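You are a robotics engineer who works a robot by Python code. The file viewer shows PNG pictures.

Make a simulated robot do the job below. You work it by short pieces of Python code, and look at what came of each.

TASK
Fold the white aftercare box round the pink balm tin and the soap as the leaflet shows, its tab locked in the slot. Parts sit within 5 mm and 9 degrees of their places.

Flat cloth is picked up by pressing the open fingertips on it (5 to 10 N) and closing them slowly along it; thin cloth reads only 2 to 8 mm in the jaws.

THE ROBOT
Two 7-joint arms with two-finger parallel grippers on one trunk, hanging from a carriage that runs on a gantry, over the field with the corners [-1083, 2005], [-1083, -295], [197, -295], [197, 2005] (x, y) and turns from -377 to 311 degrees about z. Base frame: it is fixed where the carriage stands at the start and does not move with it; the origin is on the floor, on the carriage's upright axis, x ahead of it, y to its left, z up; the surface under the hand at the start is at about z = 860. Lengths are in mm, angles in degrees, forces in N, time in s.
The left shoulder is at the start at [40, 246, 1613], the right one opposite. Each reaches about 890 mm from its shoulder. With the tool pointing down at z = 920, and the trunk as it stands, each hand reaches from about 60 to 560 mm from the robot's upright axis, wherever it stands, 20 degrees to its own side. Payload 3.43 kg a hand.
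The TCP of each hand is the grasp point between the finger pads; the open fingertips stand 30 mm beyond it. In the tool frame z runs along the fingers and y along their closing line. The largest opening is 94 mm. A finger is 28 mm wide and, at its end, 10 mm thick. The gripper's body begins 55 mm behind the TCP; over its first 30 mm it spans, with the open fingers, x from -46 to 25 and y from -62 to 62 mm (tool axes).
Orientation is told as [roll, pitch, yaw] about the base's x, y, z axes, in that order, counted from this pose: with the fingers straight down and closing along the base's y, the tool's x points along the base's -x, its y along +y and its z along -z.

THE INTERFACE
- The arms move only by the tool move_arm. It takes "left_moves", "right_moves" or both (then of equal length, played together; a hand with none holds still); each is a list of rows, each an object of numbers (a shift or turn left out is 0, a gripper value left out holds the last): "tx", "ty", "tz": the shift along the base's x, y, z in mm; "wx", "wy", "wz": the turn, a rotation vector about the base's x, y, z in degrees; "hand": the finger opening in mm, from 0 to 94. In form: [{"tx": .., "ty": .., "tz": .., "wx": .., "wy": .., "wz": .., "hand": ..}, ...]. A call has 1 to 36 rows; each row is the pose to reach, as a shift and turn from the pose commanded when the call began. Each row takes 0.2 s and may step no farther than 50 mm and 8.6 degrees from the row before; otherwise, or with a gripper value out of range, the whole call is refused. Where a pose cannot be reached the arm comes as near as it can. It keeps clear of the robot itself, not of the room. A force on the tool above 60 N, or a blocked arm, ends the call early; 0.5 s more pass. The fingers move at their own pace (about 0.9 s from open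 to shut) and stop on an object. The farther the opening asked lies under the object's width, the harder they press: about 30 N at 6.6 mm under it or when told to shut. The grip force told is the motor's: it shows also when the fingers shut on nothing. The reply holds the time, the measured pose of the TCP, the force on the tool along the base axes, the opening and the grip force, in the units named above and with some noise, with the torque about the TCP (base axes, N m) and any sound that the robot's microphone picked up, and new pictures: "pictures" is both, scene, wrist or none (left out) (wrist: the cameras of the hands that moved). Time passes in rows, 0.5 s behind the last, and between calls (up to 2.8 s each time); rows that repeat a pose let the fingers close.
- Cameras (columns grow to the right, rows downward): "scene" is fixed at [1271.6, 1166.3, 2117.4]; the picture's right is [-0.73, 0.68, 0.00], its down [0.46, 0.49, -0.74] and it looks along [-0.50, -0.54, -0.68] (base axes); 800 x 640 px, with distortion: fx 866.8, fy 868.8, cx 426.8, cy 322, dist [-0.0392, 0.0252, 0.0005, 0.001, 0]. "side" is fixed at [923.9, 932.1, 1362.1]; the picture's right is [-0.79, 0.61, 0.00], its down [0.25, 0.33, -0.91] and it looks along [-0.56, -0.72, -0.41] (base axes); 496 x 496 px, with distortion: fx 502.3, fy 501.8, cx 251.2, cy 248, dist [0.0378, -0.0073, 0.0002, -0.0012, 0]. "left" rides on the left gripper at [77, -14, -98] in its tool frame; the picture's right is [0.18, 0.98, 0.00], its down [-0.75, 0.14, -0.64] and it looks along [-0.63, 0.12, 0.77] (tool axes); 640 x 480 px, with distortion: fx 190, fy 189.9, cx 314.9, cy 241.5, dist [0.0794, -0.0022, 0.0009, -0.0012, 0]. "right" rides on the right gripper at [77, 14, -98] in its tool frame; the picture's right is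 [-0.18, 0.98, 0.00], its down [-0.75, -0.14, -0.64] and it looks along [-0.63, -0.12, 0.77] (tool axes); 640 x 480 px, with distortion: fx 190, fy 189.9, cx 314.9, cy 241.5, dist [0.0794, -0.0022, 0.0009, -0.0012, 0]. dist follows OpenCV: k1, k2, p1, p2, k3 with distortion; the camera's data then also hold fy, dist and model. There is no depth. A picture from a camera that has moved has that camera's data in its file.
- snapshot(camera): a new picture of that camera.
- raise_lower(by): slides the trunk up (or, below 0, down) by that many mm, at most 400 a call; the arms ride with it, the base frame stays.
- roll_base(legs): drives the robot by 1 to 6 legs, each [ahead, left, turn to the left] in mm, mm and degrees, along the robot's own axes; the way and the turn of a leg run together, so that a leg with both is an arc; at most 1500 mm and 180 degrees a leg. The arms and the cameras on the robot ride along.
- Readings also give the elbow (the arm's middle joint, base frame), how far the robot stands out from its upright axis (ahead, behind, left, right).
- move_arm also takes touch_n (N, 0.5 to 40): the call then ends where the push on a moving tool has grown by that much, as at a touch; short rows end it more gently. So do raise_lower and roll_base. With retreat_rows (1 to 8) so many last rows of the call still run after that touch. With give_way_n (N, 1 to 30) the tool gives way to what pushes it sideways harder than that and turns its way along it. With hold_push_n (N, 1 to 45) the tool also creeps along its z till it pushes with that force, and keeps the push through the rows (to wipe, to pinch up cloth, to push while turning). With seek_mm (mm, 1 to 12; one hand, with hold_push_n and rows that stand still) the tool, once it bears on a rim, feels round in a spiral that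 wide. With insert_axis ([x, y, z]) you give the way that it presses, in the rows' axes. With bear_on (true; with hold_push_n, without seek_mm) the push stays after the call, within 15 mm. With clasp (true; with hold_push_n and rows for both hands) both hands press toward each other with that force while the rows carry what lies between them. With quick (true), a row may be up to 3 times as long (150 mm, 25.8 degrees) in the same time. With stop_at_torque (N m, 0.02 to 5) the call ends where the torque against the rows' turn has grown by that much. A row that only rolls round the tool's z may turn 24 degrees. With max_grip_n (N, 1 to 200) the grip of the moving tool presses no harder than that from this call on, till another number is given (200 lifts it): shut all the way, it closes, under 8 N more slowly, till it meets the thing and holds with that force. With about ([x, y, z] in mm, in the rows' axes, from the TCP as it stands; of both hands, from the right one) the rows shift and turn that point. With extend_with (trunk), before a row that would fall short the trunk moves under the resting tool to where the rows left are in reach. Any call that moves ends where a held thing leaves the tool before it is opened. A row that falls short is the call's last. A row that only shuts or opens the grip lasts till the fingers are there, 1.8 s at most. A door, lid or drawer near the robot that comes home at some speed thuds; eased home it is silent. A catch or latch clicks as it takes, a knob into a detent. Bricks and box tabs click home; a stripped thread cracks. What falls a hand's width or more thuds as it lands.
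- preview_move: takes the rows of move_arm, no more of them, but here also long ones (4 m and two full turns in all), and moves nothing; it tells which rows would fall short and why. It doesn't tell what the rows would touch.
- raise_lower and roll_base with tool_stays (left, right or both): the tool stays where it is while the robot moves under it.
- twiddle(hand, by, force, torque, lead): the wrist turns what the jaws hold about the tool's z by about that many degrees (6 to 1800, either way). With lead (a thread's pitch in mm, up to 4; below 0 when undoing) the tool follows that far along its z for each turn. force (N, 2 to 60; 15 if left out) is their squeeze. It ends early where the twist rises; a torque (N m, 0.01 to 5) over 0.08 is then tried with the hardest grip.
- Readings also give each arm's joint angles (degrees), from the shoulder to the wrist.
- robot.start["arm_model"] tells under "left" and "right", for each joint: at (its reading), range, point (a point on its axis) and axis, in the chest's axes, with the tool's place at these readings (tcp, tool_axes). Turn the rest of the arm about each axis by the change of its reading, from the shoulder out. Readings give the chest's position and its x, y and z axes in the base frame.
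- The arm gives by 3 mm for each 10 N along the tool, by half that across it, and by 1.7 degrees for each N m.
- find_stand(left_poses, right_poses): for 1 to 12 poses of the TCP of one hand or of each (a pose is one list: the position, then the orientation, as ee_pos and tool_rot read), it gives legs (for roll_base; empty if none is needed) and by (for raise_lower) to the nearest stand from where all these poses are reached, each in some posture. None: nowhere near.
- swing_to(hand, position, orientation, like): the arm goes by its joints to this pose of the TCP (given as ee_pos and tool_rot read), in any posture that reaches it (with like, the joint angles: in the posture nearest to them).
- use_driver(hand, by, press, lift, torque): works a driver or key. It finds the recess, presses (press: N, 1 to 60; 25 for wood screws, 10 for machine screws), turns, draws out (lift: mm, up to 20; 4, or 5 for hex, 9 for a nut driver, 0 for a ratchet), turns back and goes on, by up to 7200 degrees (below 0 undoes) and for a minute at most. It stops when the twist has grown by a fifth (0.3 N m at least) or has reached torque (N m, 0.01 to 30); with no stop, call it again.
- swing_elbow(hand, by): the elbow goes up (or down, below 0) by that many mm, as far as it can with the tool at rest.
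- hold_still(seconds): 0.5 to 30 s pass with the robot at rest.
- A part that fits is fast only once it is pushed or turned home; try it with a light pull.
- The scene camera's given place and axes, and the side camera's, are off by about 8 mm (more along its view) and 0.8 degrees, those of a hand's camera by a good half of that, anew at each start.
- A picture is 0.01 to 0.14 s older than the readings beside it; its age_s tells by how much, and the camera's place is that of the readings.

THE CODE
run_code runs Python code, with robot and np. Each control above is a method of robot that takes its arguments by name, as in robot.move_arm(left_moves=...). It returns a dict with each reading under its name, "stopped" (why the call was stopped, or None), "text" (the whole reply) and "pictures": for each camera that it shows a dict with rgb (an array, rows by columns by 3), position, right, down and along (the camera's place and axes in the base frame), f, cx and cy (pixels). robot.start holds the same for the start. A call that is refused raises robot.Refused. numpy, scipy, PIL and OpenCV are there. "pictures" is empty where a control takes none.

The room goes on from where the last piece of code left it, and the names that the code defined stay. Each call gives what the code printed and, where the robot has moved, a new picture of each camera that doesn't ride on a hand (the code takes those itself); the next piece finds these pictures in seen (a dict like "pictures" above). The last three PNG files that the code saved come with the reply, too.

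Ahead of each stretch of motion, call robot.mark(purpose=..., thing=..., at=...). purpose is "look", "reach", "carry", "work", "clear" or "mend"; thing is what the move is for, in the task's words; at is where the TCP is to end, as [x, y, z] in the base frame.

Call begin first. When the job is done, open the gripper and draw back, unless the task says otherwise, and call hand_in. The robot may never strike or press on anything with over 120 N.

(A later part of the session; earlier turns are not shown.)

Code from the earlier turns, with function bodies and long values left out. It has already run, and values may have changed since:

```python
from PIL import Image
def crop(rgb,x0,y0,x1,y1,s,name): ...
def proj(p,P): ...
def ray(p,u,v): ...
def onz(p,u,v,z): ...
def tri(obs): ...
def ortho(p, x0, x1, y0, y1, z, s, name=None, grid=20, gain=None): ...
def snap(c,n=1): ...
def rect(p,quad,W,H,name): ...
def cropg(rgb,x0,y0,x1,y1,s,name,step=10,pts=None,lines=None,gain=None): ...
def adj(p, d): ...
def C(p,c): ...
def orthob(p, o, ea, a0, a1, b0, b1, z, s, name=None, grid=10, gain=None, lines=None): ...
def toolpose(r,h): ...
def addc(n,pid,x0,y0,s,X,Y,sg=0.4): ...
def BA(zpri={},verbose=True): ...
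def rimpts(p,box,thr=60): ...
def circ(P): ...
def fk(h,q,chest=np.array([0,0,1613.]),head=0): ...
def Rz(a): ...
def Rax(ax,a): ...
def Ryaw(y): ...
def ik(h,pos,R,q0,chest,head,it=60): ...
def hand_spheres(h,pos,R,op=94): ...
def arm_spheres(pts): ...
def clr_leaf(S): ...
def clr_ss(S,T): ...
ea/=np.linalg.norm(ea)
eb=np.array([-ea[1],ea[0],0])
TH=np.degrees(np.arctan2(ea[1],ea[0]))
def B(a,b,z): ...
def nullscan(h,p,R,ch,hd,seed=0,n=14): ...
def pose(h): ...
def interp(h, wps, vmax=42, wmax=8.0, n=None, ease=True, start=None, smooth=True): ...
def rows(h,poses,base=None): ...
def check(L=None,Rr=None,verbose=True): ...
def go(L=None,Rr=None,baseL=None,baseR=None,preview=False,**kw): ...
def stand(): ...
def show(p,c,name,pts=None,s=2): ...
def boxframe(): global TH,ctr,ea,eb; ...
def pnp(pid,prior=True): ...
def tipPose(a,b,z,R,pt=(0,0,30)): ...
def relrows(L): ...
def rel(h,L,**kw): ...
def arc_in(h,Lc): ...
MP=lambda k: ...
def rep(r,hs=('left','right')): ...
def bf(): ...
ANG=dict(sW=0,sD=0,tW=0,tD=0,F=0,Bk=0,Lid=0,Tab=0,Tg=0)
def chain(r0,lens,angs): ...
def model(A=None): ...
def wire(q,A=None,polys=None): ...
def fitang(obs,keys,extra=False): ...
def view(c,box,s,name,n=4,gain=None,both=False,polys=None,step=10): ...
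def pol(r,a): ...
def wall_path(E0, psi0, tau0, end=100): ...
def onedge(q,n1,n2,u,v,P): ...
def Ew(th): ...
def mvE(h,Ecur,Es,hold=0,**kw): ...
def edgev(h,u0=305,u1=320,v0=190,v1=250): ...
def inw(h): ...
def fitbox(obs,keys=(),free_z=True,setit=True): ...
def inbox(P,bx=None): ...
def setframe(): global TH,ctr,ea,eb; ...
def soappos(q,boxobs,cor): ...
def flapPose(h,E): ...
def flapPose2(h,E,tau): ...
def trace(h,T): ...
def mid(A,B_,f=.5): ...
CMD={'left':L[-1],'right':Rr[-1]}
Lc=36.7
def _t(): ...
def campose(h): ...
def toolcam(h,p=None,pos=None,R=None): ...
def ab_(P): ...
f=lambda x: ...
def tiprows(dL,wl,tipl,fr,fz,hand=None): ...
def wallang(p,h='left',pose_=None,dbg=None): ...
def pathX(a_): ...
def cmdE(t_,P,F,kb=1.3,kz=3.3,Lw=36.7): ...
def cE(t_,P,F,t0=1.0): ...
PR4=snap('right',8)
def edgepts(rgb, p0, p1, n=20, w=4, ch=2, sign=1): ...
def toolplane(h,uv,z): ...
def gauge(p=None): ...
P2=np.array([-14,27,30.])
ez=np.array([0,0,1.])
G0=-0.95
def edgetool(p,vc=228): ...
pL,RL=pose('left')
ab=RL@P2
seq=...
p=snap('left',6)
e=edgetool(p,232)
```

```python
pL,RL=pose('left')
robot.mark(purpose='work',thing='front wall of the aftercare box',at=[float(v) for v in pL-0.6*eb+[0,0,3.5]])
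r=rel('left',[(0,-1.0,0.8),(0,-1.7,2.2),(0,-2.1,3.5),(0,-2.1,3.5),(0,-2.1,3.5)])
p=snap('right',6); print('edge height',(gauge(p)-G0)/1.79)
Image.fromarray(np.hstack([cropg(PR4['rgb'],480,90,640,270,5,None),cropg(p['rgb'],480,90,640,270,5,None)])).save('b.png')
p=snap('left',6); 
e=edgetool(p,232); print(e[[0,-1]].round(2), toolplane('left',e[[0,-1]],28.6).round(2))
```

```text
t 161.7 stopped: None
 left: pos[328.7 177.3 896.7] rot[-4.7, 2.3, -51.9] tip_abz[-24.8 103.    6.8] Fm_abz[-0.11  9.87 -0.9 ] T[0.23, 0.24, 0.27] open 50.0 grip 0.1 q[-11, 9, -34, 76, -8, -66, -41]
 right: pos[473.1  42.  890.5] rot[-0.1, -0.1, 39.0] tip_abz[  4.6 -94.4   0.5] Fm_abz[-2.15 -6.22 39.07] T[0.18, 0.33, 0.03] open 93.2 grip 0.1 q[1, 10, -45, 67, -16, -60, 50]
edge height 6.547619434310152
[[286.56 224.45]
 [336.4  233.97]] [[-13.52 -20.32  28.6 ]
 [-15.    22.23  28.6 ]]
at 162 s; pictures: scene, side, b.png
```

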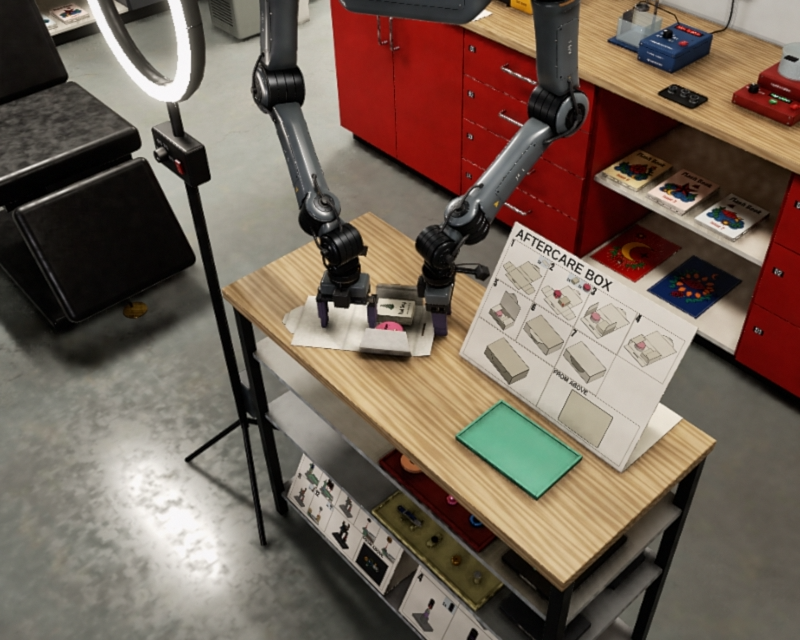

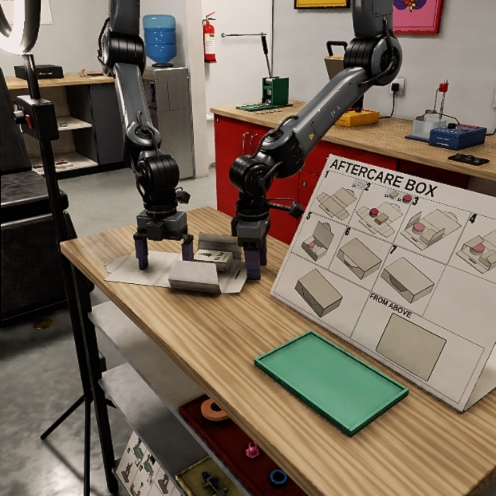

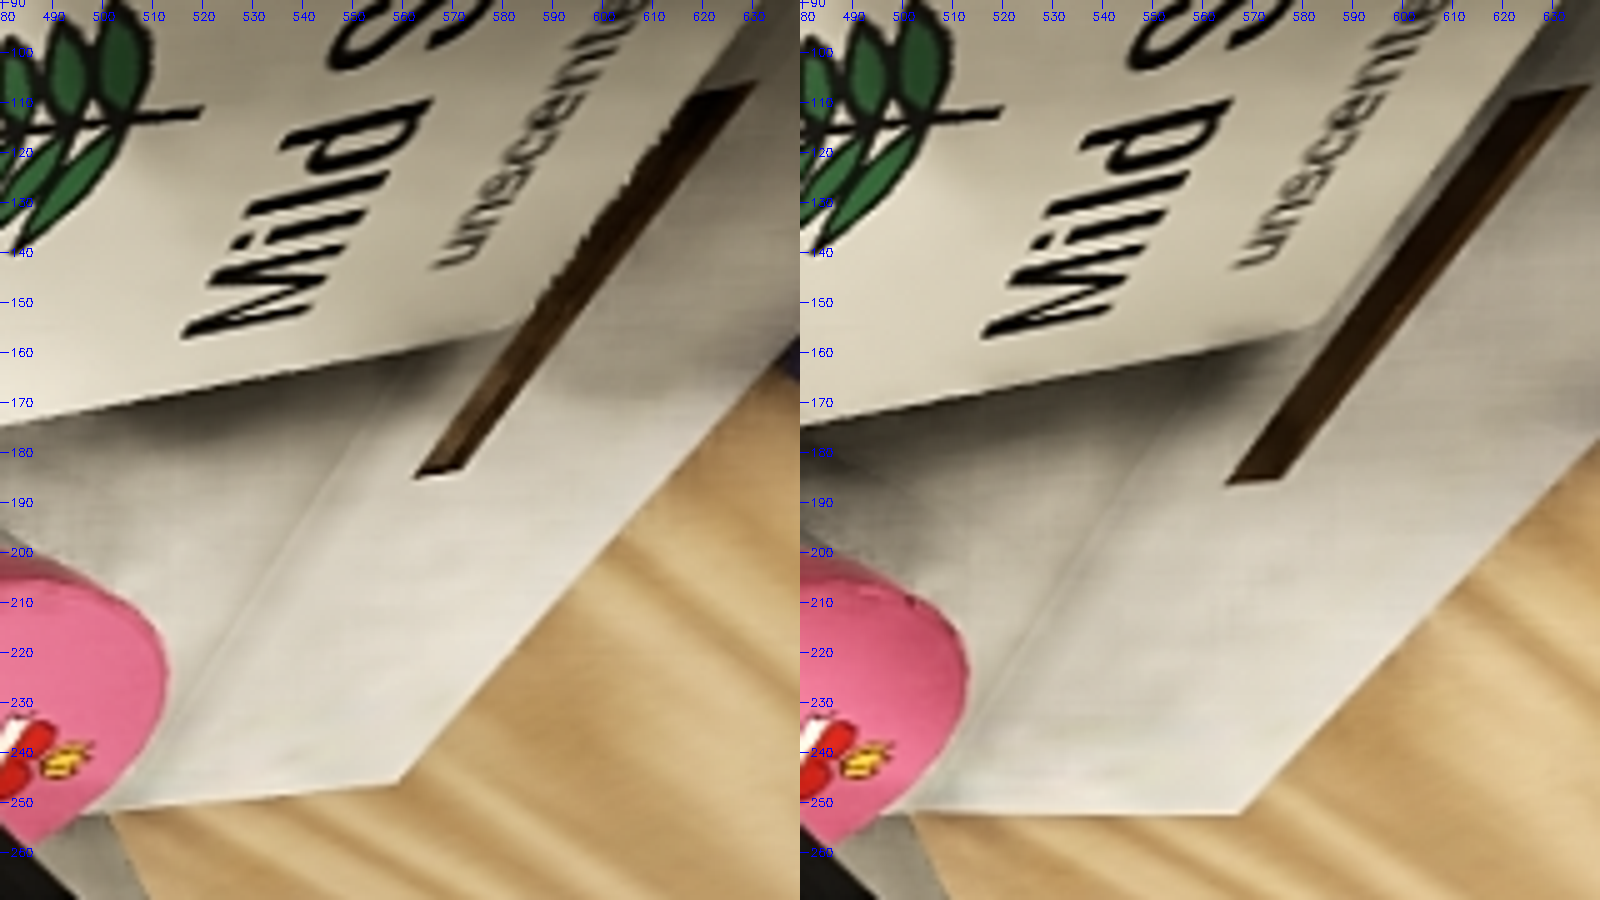

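```python
pL,RL=pose('left'); h0=7.3
seq=[(0,-(arc_in(h_,Lc)-arc_in(h0,Lc))+0.25*(h_-h0)/14.7,h_-h0) for h_ in(9.5,13,16.5,19.8,22,22,22)]
robot.mark(purpose='work',thing='front wall of the aftercare box',at=[float(v) for v in pL+seq[-1][1]*eb+[0,0,seq[-1][2]]])
r=rel('left',seq)
p=snap('left',6); e=edgetool(p,232); print(e[[0,-1]].round(2), toolplane('left',e[[0,-1]],28.6).round(2))
ANG['F']=37
view('left',(200,150,440,300),5,'a.png'); view('side',(180,220,290,310),9,'c.png',both=True)
```

```text
t 163.3 stopped: None
 left: pos[333.7 172.2 912.8] rot[-4.6, 2.1, -52.0] tip_abz[-24.1  95.8  22.9] Fm_abz[-1.71  8.52  3.57] T[0.19, 0.05, 0.26] open 49.6 grip 0.1 q[-12, 10, -34, 80, -8, -69, -41]
 right: pos[473.1  42.  890.5] rot[-0.1, -0.1, 39.0] tip_abz[  4.6 -94.4   0.5] Fm_abz[-2.24 -5.64 39.09] T[0.21, 0.33, 0.03] open 93.2 grip 0.0 q[1, 10, -45, 67, -16, -60, 50]
[[286.61 224.14]
 [336.26 234.8 ]] [[-13.2  -20.31  28.6 ]
 [-15.89  22.35  28.6 ]]
at 163 s; pictures: scene, side, a.png, c.png
```

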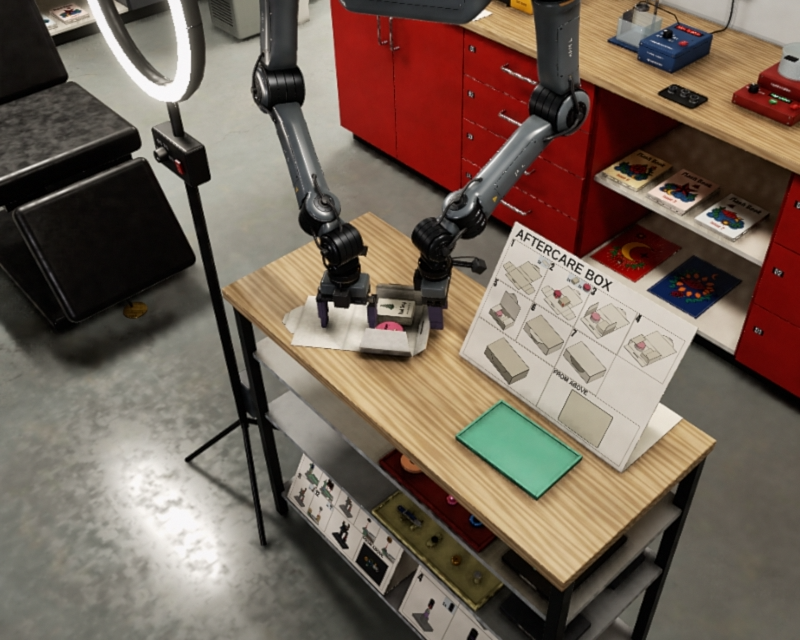

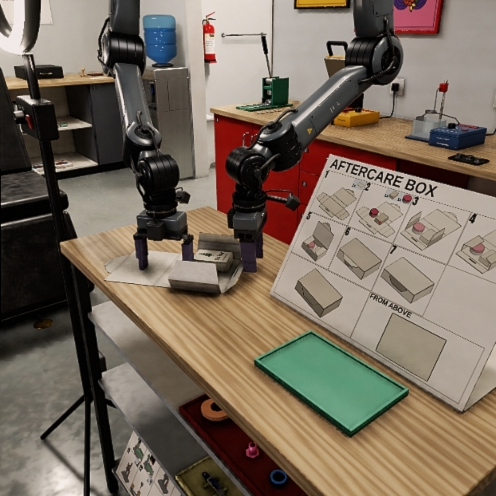

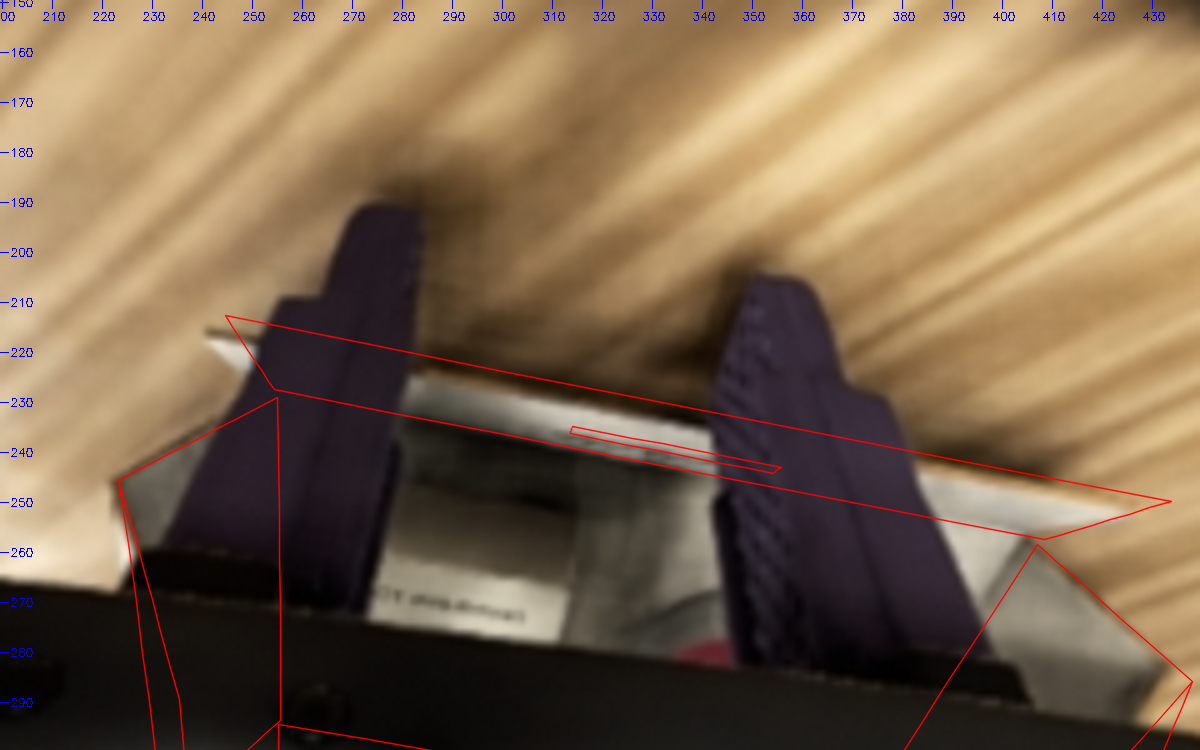

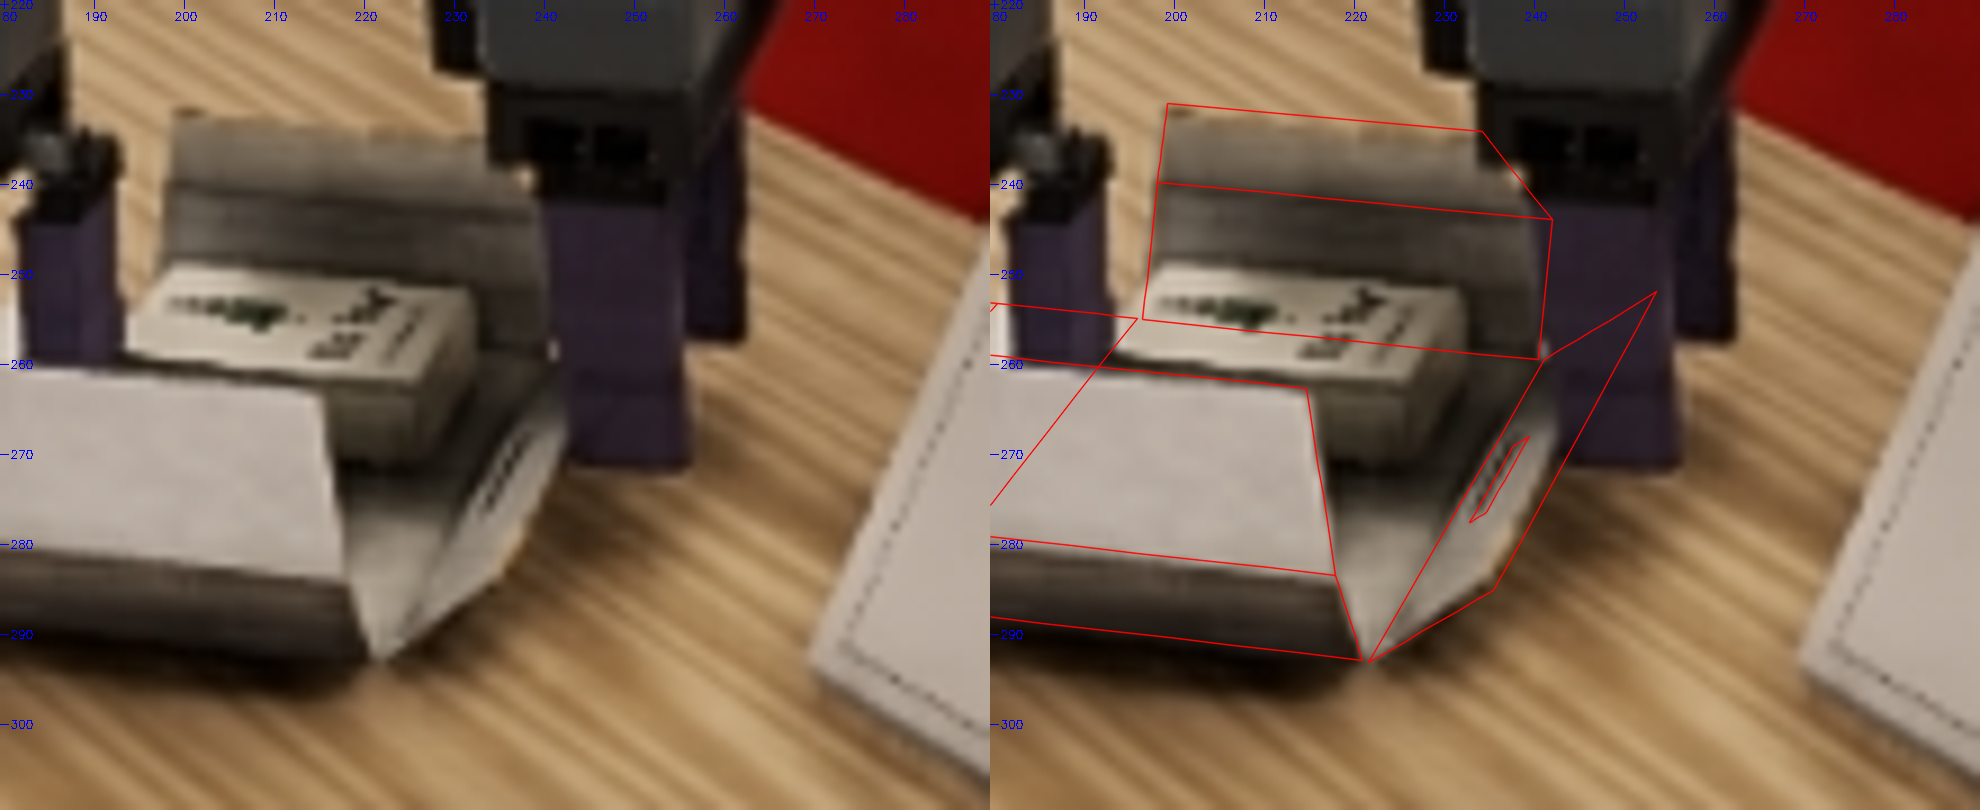

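```python
E0=np.array([20.7,22.7])
pts=[np.array(x) for x in[(18.3,26.8),(13.2,31.8),(6.0,35.0),(-2.0,35.4),(-9.0,34.2),(-14.3,32.6),(-17.0,31.7)]]
robot.mark(purpose='work',thing='front wall of the aftercare box',at=[float(v) for v in pose('left')[0]-43*eb+[0,0,8]])
r=rel('left',[(0,*(q_-E0)) for q_ in pts+[pts[-1]]*2]); E0=pts[-1]
ANG['F']=118
view('left',(200,150,460,300),5,'a.png'); view('side',(180,220,290,310),9,'c.png',both=True)
p=snap('right',6); Image.fromarray(cropg(p['rgb'],440,60,640,300,5,None)).save('b.png'); PR5=p
```

```text
t 165.2 stopped: None
 left: pos[361.6 140.1 922.2] rot[-4.5, 1.6, -52.3] tip_abz[-22.6  53.   32.3] Fm_abz[-0.12  2.89  1.1 ] T[0.07, 0.02, 0.08] open 49.9 grip 0.1 q[-9, 7, -38, 78, -6, -71, -39]
 right: pos[473.1  42.  890.5] rot[-0.1, -0.1, 39.0] tip_abz[  4.6 -94.4   0.5] Fm_abz[-2.47 -4.01 38.63] T[0.15, 0.33, 0.03] open 93.2 grip 0.0 q[1, 10, -45, 67, -16, -60, 50]
at 165 s; pictures: scene, side, a.png, c.png, b.png
```

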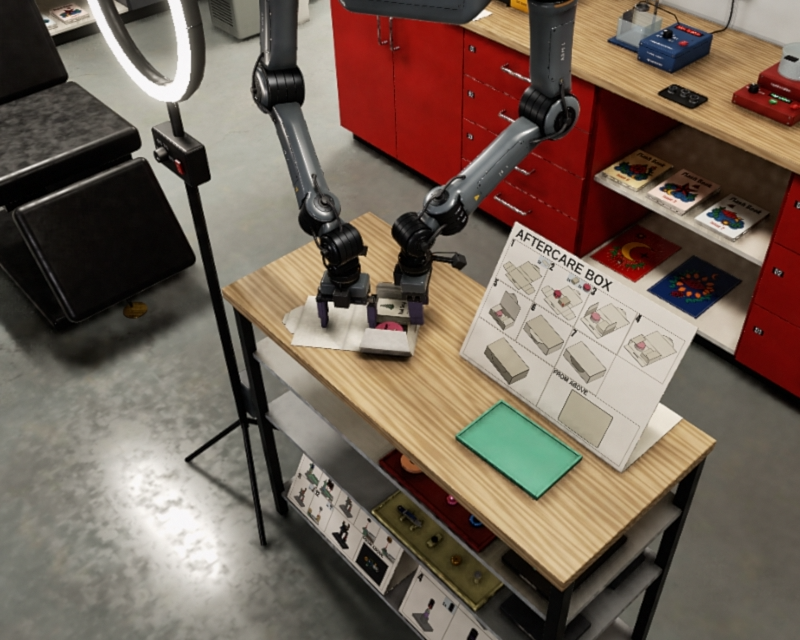

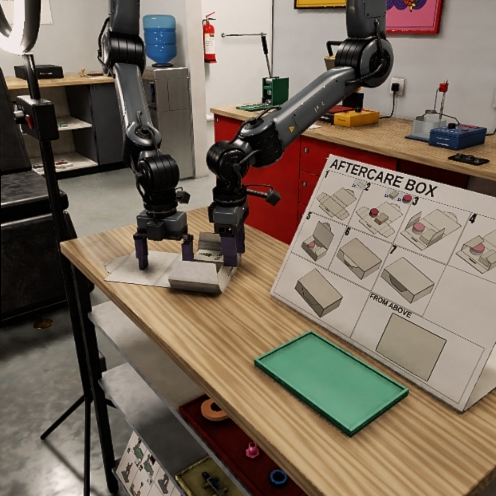

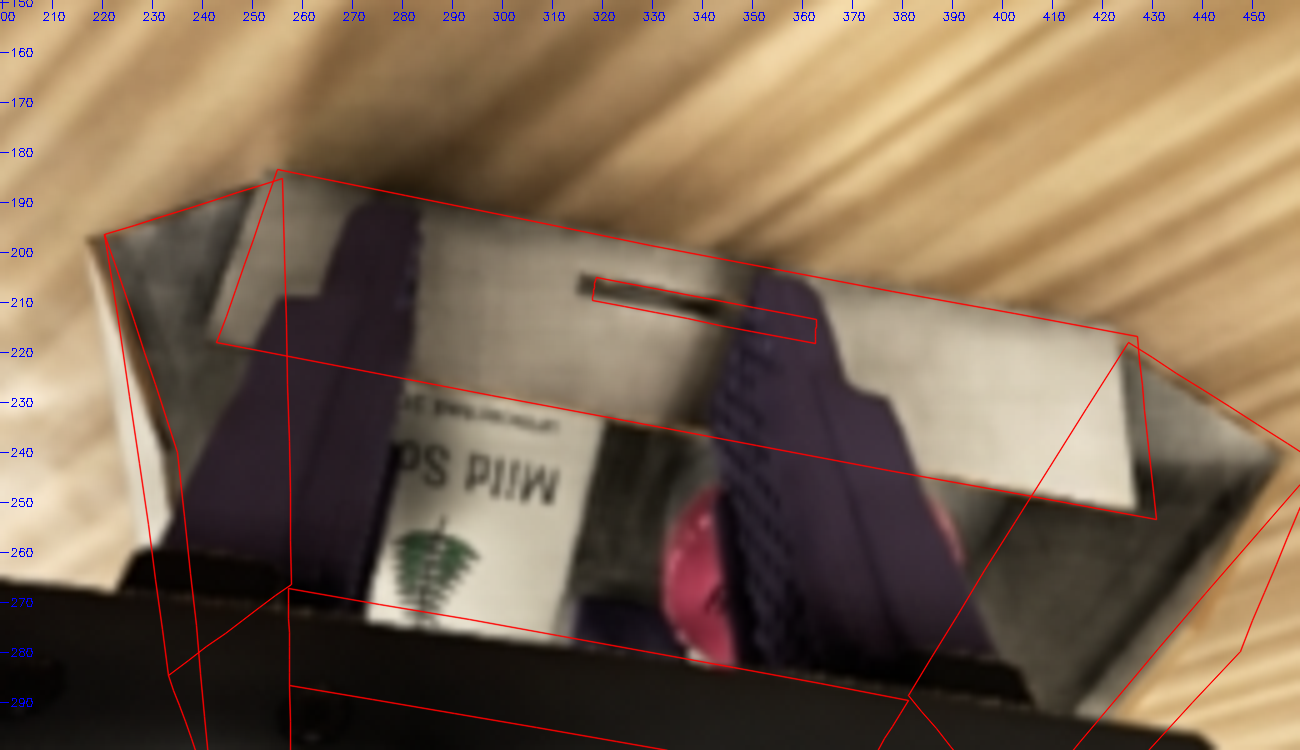

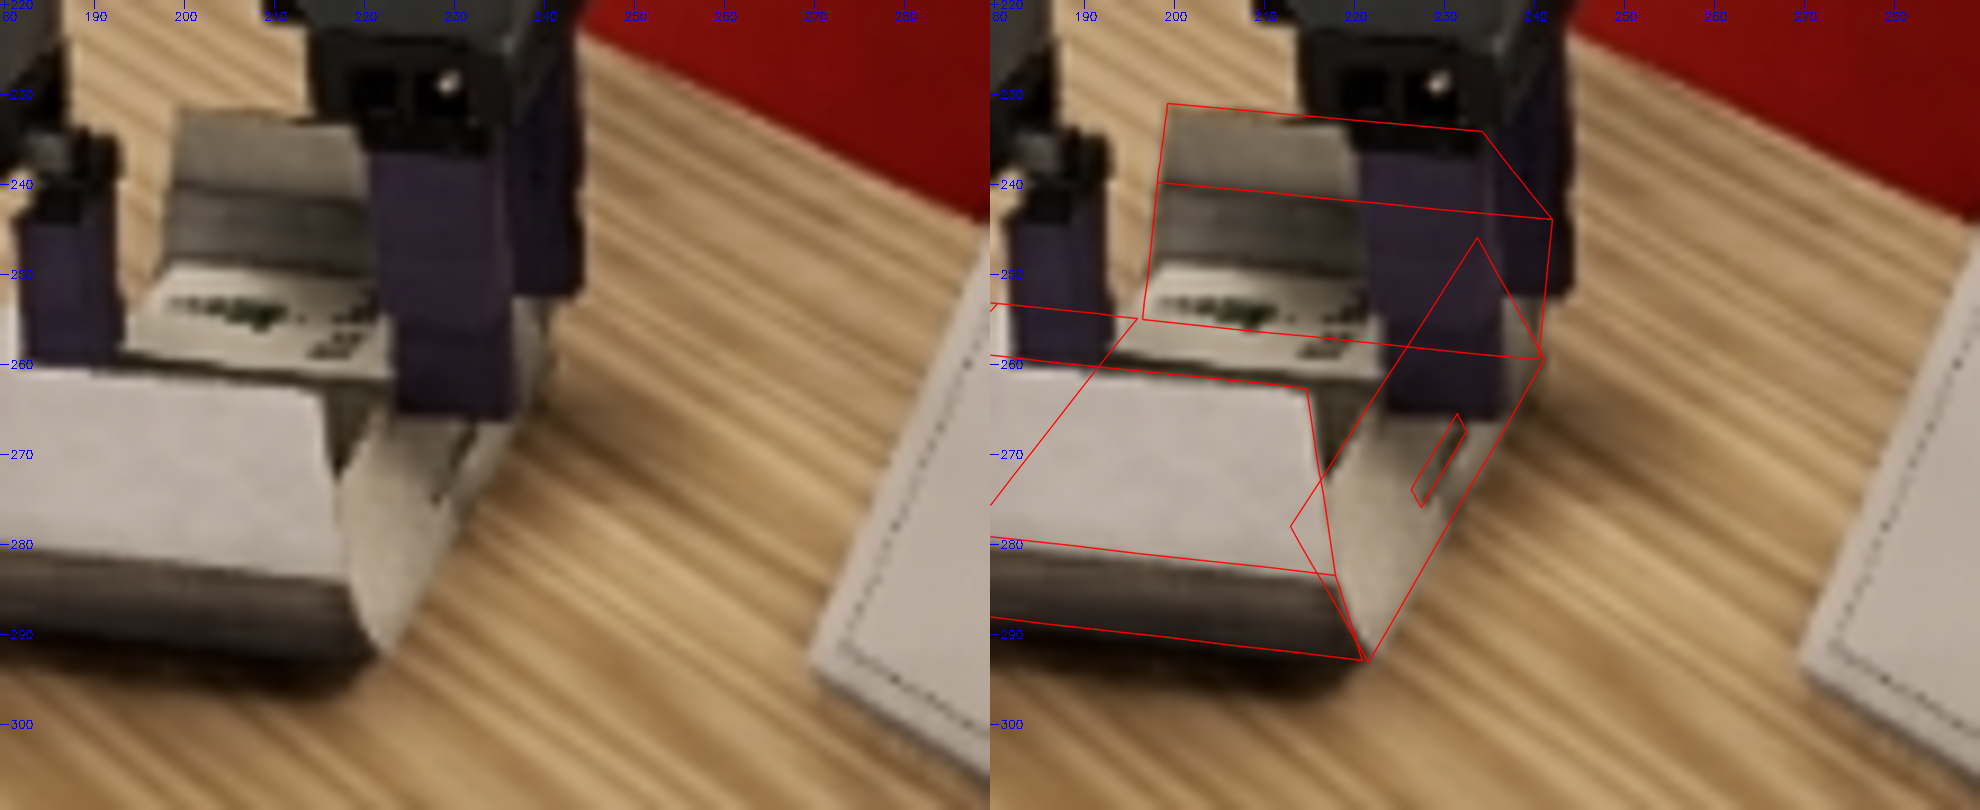

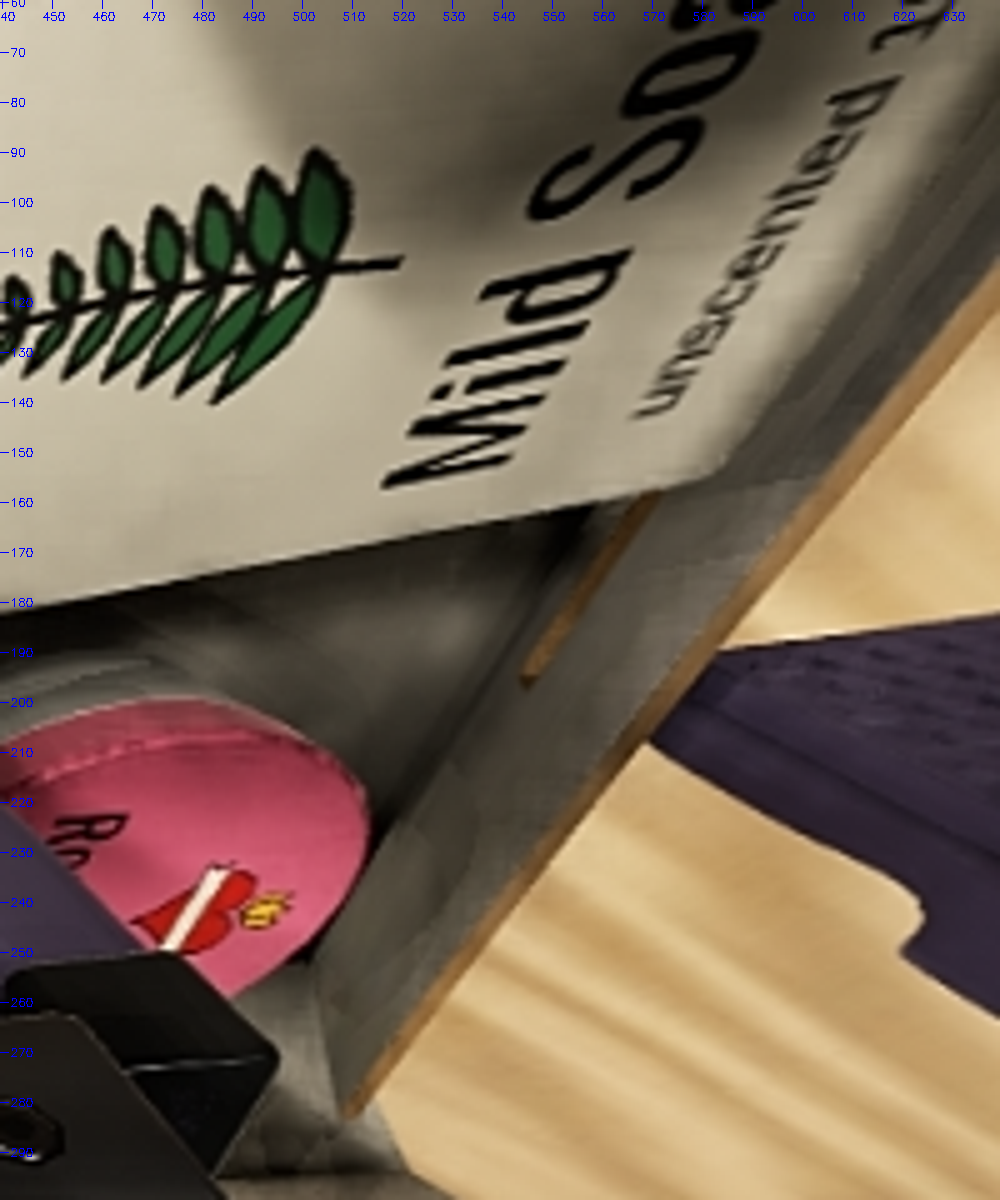

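```python
pr_,Rr_=pose('right'); q=toolcam('right',PR5); tip=pr_+30*Rr_[:,2]; zb=tip[2]
def onplane(q,u,v,P0,n):
    d=ray(q,u,v); return q['position']+d*((P0-q['position'])@n)/(d@n)
Pf=onz(q,559,246.3,zb); print('flat corner',ab_(Pf),'soap front top',ab_(onz(q,583,153,zb+22.5)))
Pc=Pf-36.7*eb
for uv in[(508.2,281.5),(511,283.5)]:
    P=onplane(q,*uv,Pf,ea); d=P-Pc; print(np.round([d@eb,d[2]],1),np.degrees(np.arctan2(d[2],d@eb)).round(1),np.hypot(d@eb,d[2]).round(1))
print('soap front to crease',((Pc-onz(q,583,153,zb+22.5))@eb).round(1))
```

```text
flat corner [ 69.4 183.6] soap front top [-20.3 130. ]
[-16.   29.2] 118.6 33.3
[-15.6  31.1] 116.6 34.8
soap front to crease 16.9
at 165 s; pictures: none, as the robot has not moved
```

```python
robot.mark(purpose='work',thing='front wall of the aftercare box',at=[float(v) for v in pose('left')[0]-3*eb-[0,0,1.2]])
r=rel('left',[(0,-1.7,-0.7),(0,-2.8,-1.3)]+[(0,-2.8,-1.3)]*4); E0=E0+[-2.8,-1.3]
r=robot.hold_still(seconds=2.5); rep(r)
p=snap('right',6); Image.fromarray(np.hstack([cropg(PR5['rgb'],480,90,640,300,5,None),cropg(p['rgb'],480,90,640,300,5,None)])).save('b.png'); PR6=p
```

```text
t 166.5 stopped: None
 left: pos[361.8 139.2 922.2] rot[-4.5, 1.6, -52.3] tip_abz[-23.   52.2  32.3] Fm_abz[0.09 3.93 2.28] T[0.12, -0.01, 0.12] open 50.0 grip 0.2 q[-9, 7, -38, 78, -5, -71, -39]
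 right: pos[473.1  42.  890.5] rot[-0.1, -0.1, 39.0] tip_abz[  4.6 -94.4   0.5] Fm_abz[-2.72 -4.01 38.87] T[0.18, 0.3, 0.04] open 93.2 grip 0.2 q[1, 10, -45, 67, -16, -60, 50]
t 169.0 stopped: None
 left: pos[362.  139.  922.2] rot[-4.5, 1.6, -52.3] tip_abz[-23.   51.9  32.3] Fm_abz[0.   3.64 2.3 ] T[0.09, 0.05, 0.1] open 50.0 grip 0.0 q[-9, 7, -38, 78, -5, -71, -39]
 right: pos[473.1  42.  890.5] rot[-0.1, -0.1, 39.0] tip_abz[  4.6 -94.4   0.5] Fm_abz[-2.56 -4.09 38.63] T[0.21, 0.34, 0.03] open 93.2 grip 0.0 q[1, 10, -45, 67, -16, -60, 50]
at 169 s; pictures: scene, side, b.png
```

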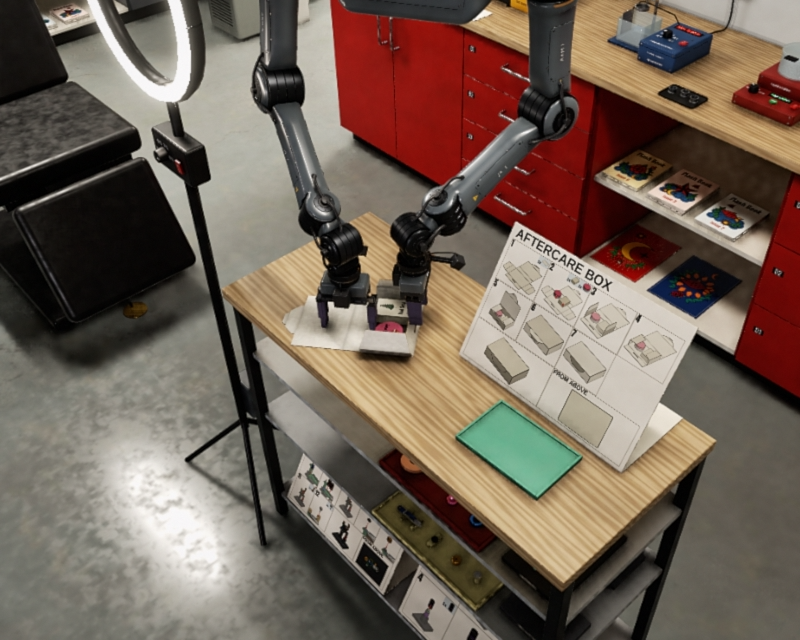

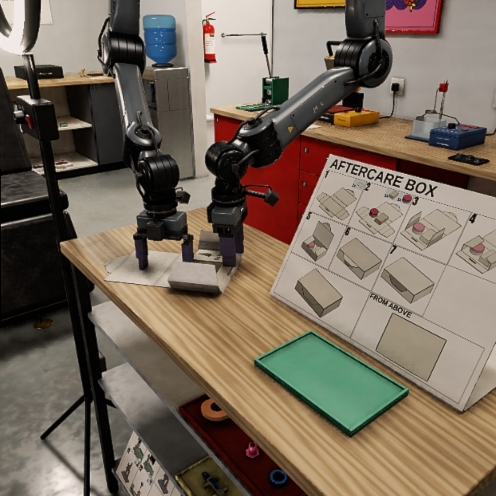

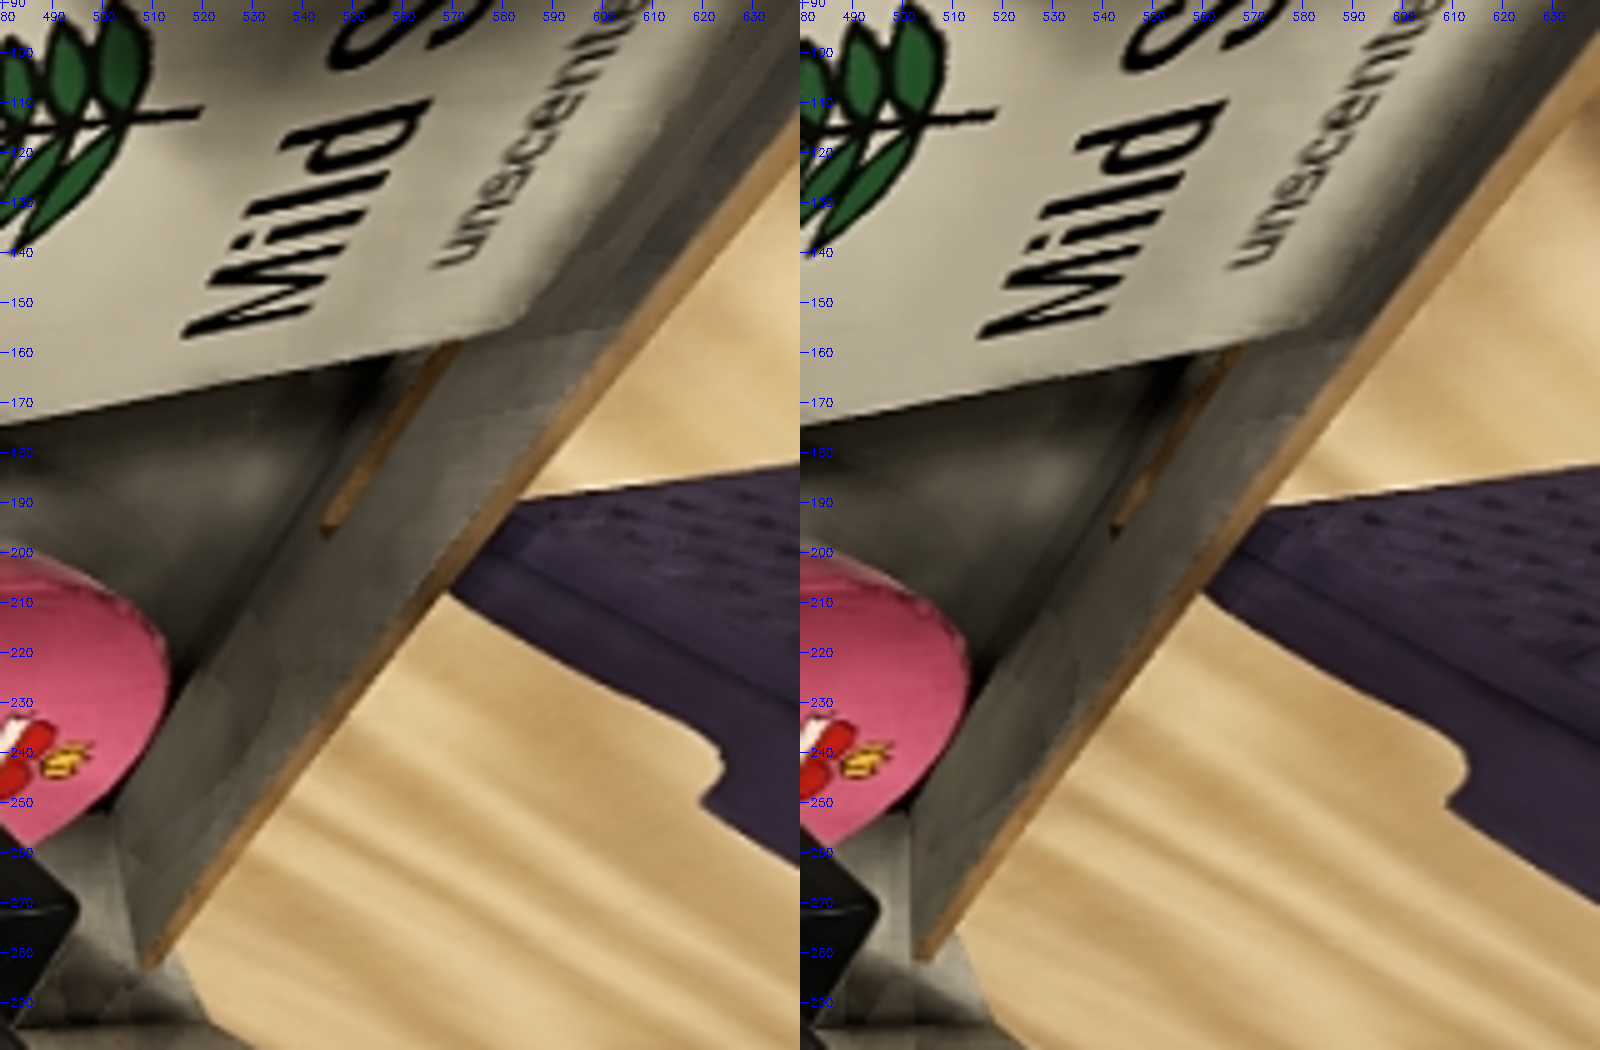

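```python
pl_,Rl_=pose('left'); baseL=(pl_-3.3*eb-np.array([0,0,0.7]),Rax(ea,-0.3)@Rl_)
Ra=baseL[1]; R1=Rax(eb,2)@Ryaw(TH-108); R2=Ryaw(TH-148); RH=Rax(ea,3)@Ryaw(TH-180)
T1=[(tipPose(-23,b_,z_,Ra),Ra,None) for b_,z_ in[(55,33),(66,34.5),(77,35),(85,35),(89,38)]]
T2=interp('left',[(tipPose(-25,85,50,R1),R1,40),(tipPose(-17,72,53,R2),R2,40),(tipPose(4.5,68.5,42,RH),RH,40)],start=T1[-1][:2],wmax=8.3,ease=False,n=12)
L=T1+T2
pr_,Rr_=pose('right'); baseR=(pr_-np.array([0,0,11.5])-4*ea,Rax(ea,-0.7)@Ryaw(TH))
RB=Rax(ea,2.0)@Ryaw(TH); Rm=Rax(ea,0.7)@Ryaw(TH)
T3=interp('right',[(tipPose(1,-97,8,Rm),Rm,None),(tipPose(-12,-125,14,RB),RB,None),(tipPose(-52,-157,13,RB),RB,None),(tipPose(-67.5,-162.5,8,RB),RB,None)],start=baseR,n=10)
Rr=[(baseR[0],baseR[1],None)]*6+T3
check(L,Rr)
for x in T3: print(inbox(x[0]+30*x[1][:,2]).round(1))
go(L,Rr,baseL=baseL,baseR=baseR,preview=True)
```

```text
rows 17 clear leafL/leafR/arms [ 22. 187.  29.] ikerr 0.1 margin 30 q {'left': [8.0, 19.0, -58.0, 78.0, -37.0, -64.0, -80.0], 'right': [-10.0, 21.0, -39.0, 80.0, -20.0, -56.0, 51.0]}
[  0.8 -95.1  -2.8]
[  0.9 -97.7   7.4]
[  -3.1 -109.    11. ]
[ -10.7 -123.3   12.7]
[ -19.9 -133.4   12.7]
[ -30.7 -142.7   12.5]
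[ -42.2 -150.9   12.1]
[ -53.6 -157.9   11.5]
[ -63.  -161.3    8.5]
[ -67.5 -162.5    6.7]
every row is in reach
at 169 s; pictures: scene, side
```

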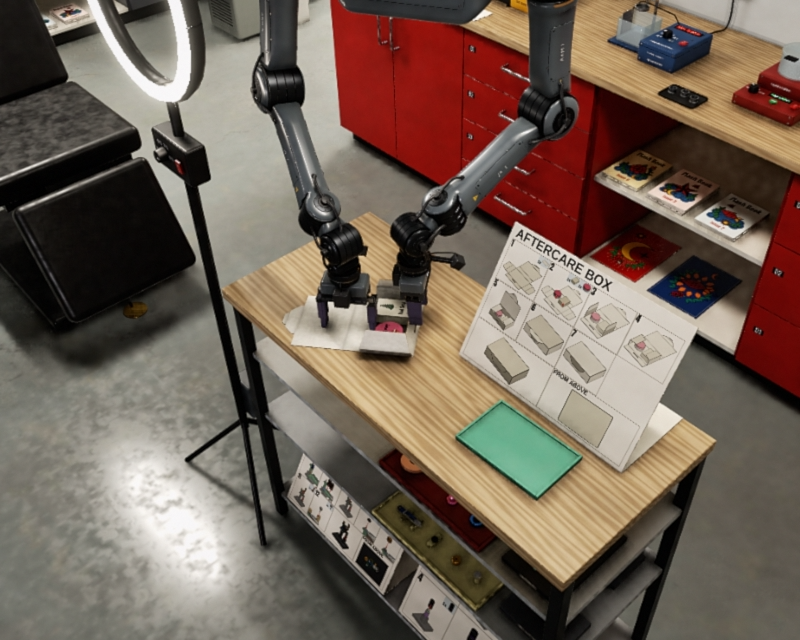

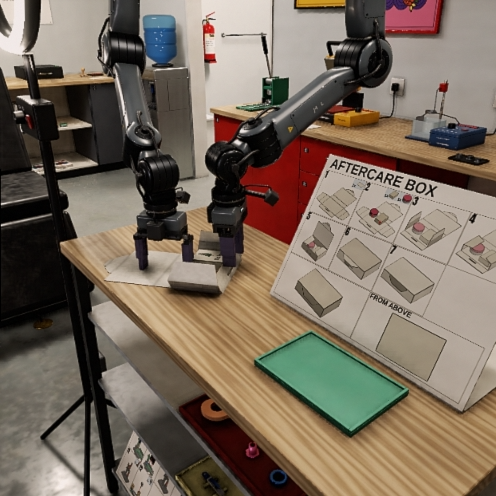

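```python
baseR=(pr_-np.array([0,0,15.5])-4*ea,Rax(ea,-0.7)@Ryaw(TH))
T3=[(tipPose(0.8,-94.6,-4,baseR[1]),baseR[1],None)]
T3+=interp('right',[(tipPose(1,-96,8,Rm),Rm,None),(tipPose(-12,-125,14,RB),RB,None),(tipPose(-52,-157,13,RB),RB,None),(tipPose(-67.5,-162.5,7,RB),RB,None)],start=T3[0][:2],n=10)
Rr=[(baseR[0],baseR[1],None)]*5+T3
robot.mark(purpose='reach',thing='back wall and lid of the aftercare box',at=[float(v) for v in Rr[-1][0]])
r=go(L,Rr,baseL=baseL,baseR=baseR)
CMD['left']=L[-1][:2]; CMD['right']=Rr[-1][:2]
ANG['F']=65
view('left',(200,60,480,300),4.5,'a.png'); view('right',(180,120,440,300),5,'b.png'); view('side',(100,200,290,310),6,'c.png')
PL=snap('left',6); PR=snap('right',6)
```

```text
t 173.5 stopped: None
 left: pos[369.7 168.  930.1] rot[-3.1, 0.4, -141.1] tip_abz[ 3.8 70.3 40.1] F_abz[-0.16 -0.51  0.1 ] T[0.01, 0.04, 0.01] open 40.2 grip 0.0 q[8, 19, -59, 78, -37, -64, -80]
 right: pos[461.2 -60.1 898.6] rot[1.7, 0.2, 39.0] tip_abz[ -69.1 -165.2    8.6] F_abz[ 1.38  0.43 -0.4 ] T[0.0, -0.01, 0.0] open 93.9 grip 0.0 q[-11, 21, -38, 81, -20, -57, 50]
["left joints allow a turn about the tool's z of: [170.0, -190.0]", "right joints allow a turn about the tool's z of: [120.0, -320.0]"]
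at 174 s; pictures: scene, side, a.png, b.png, c.png
```

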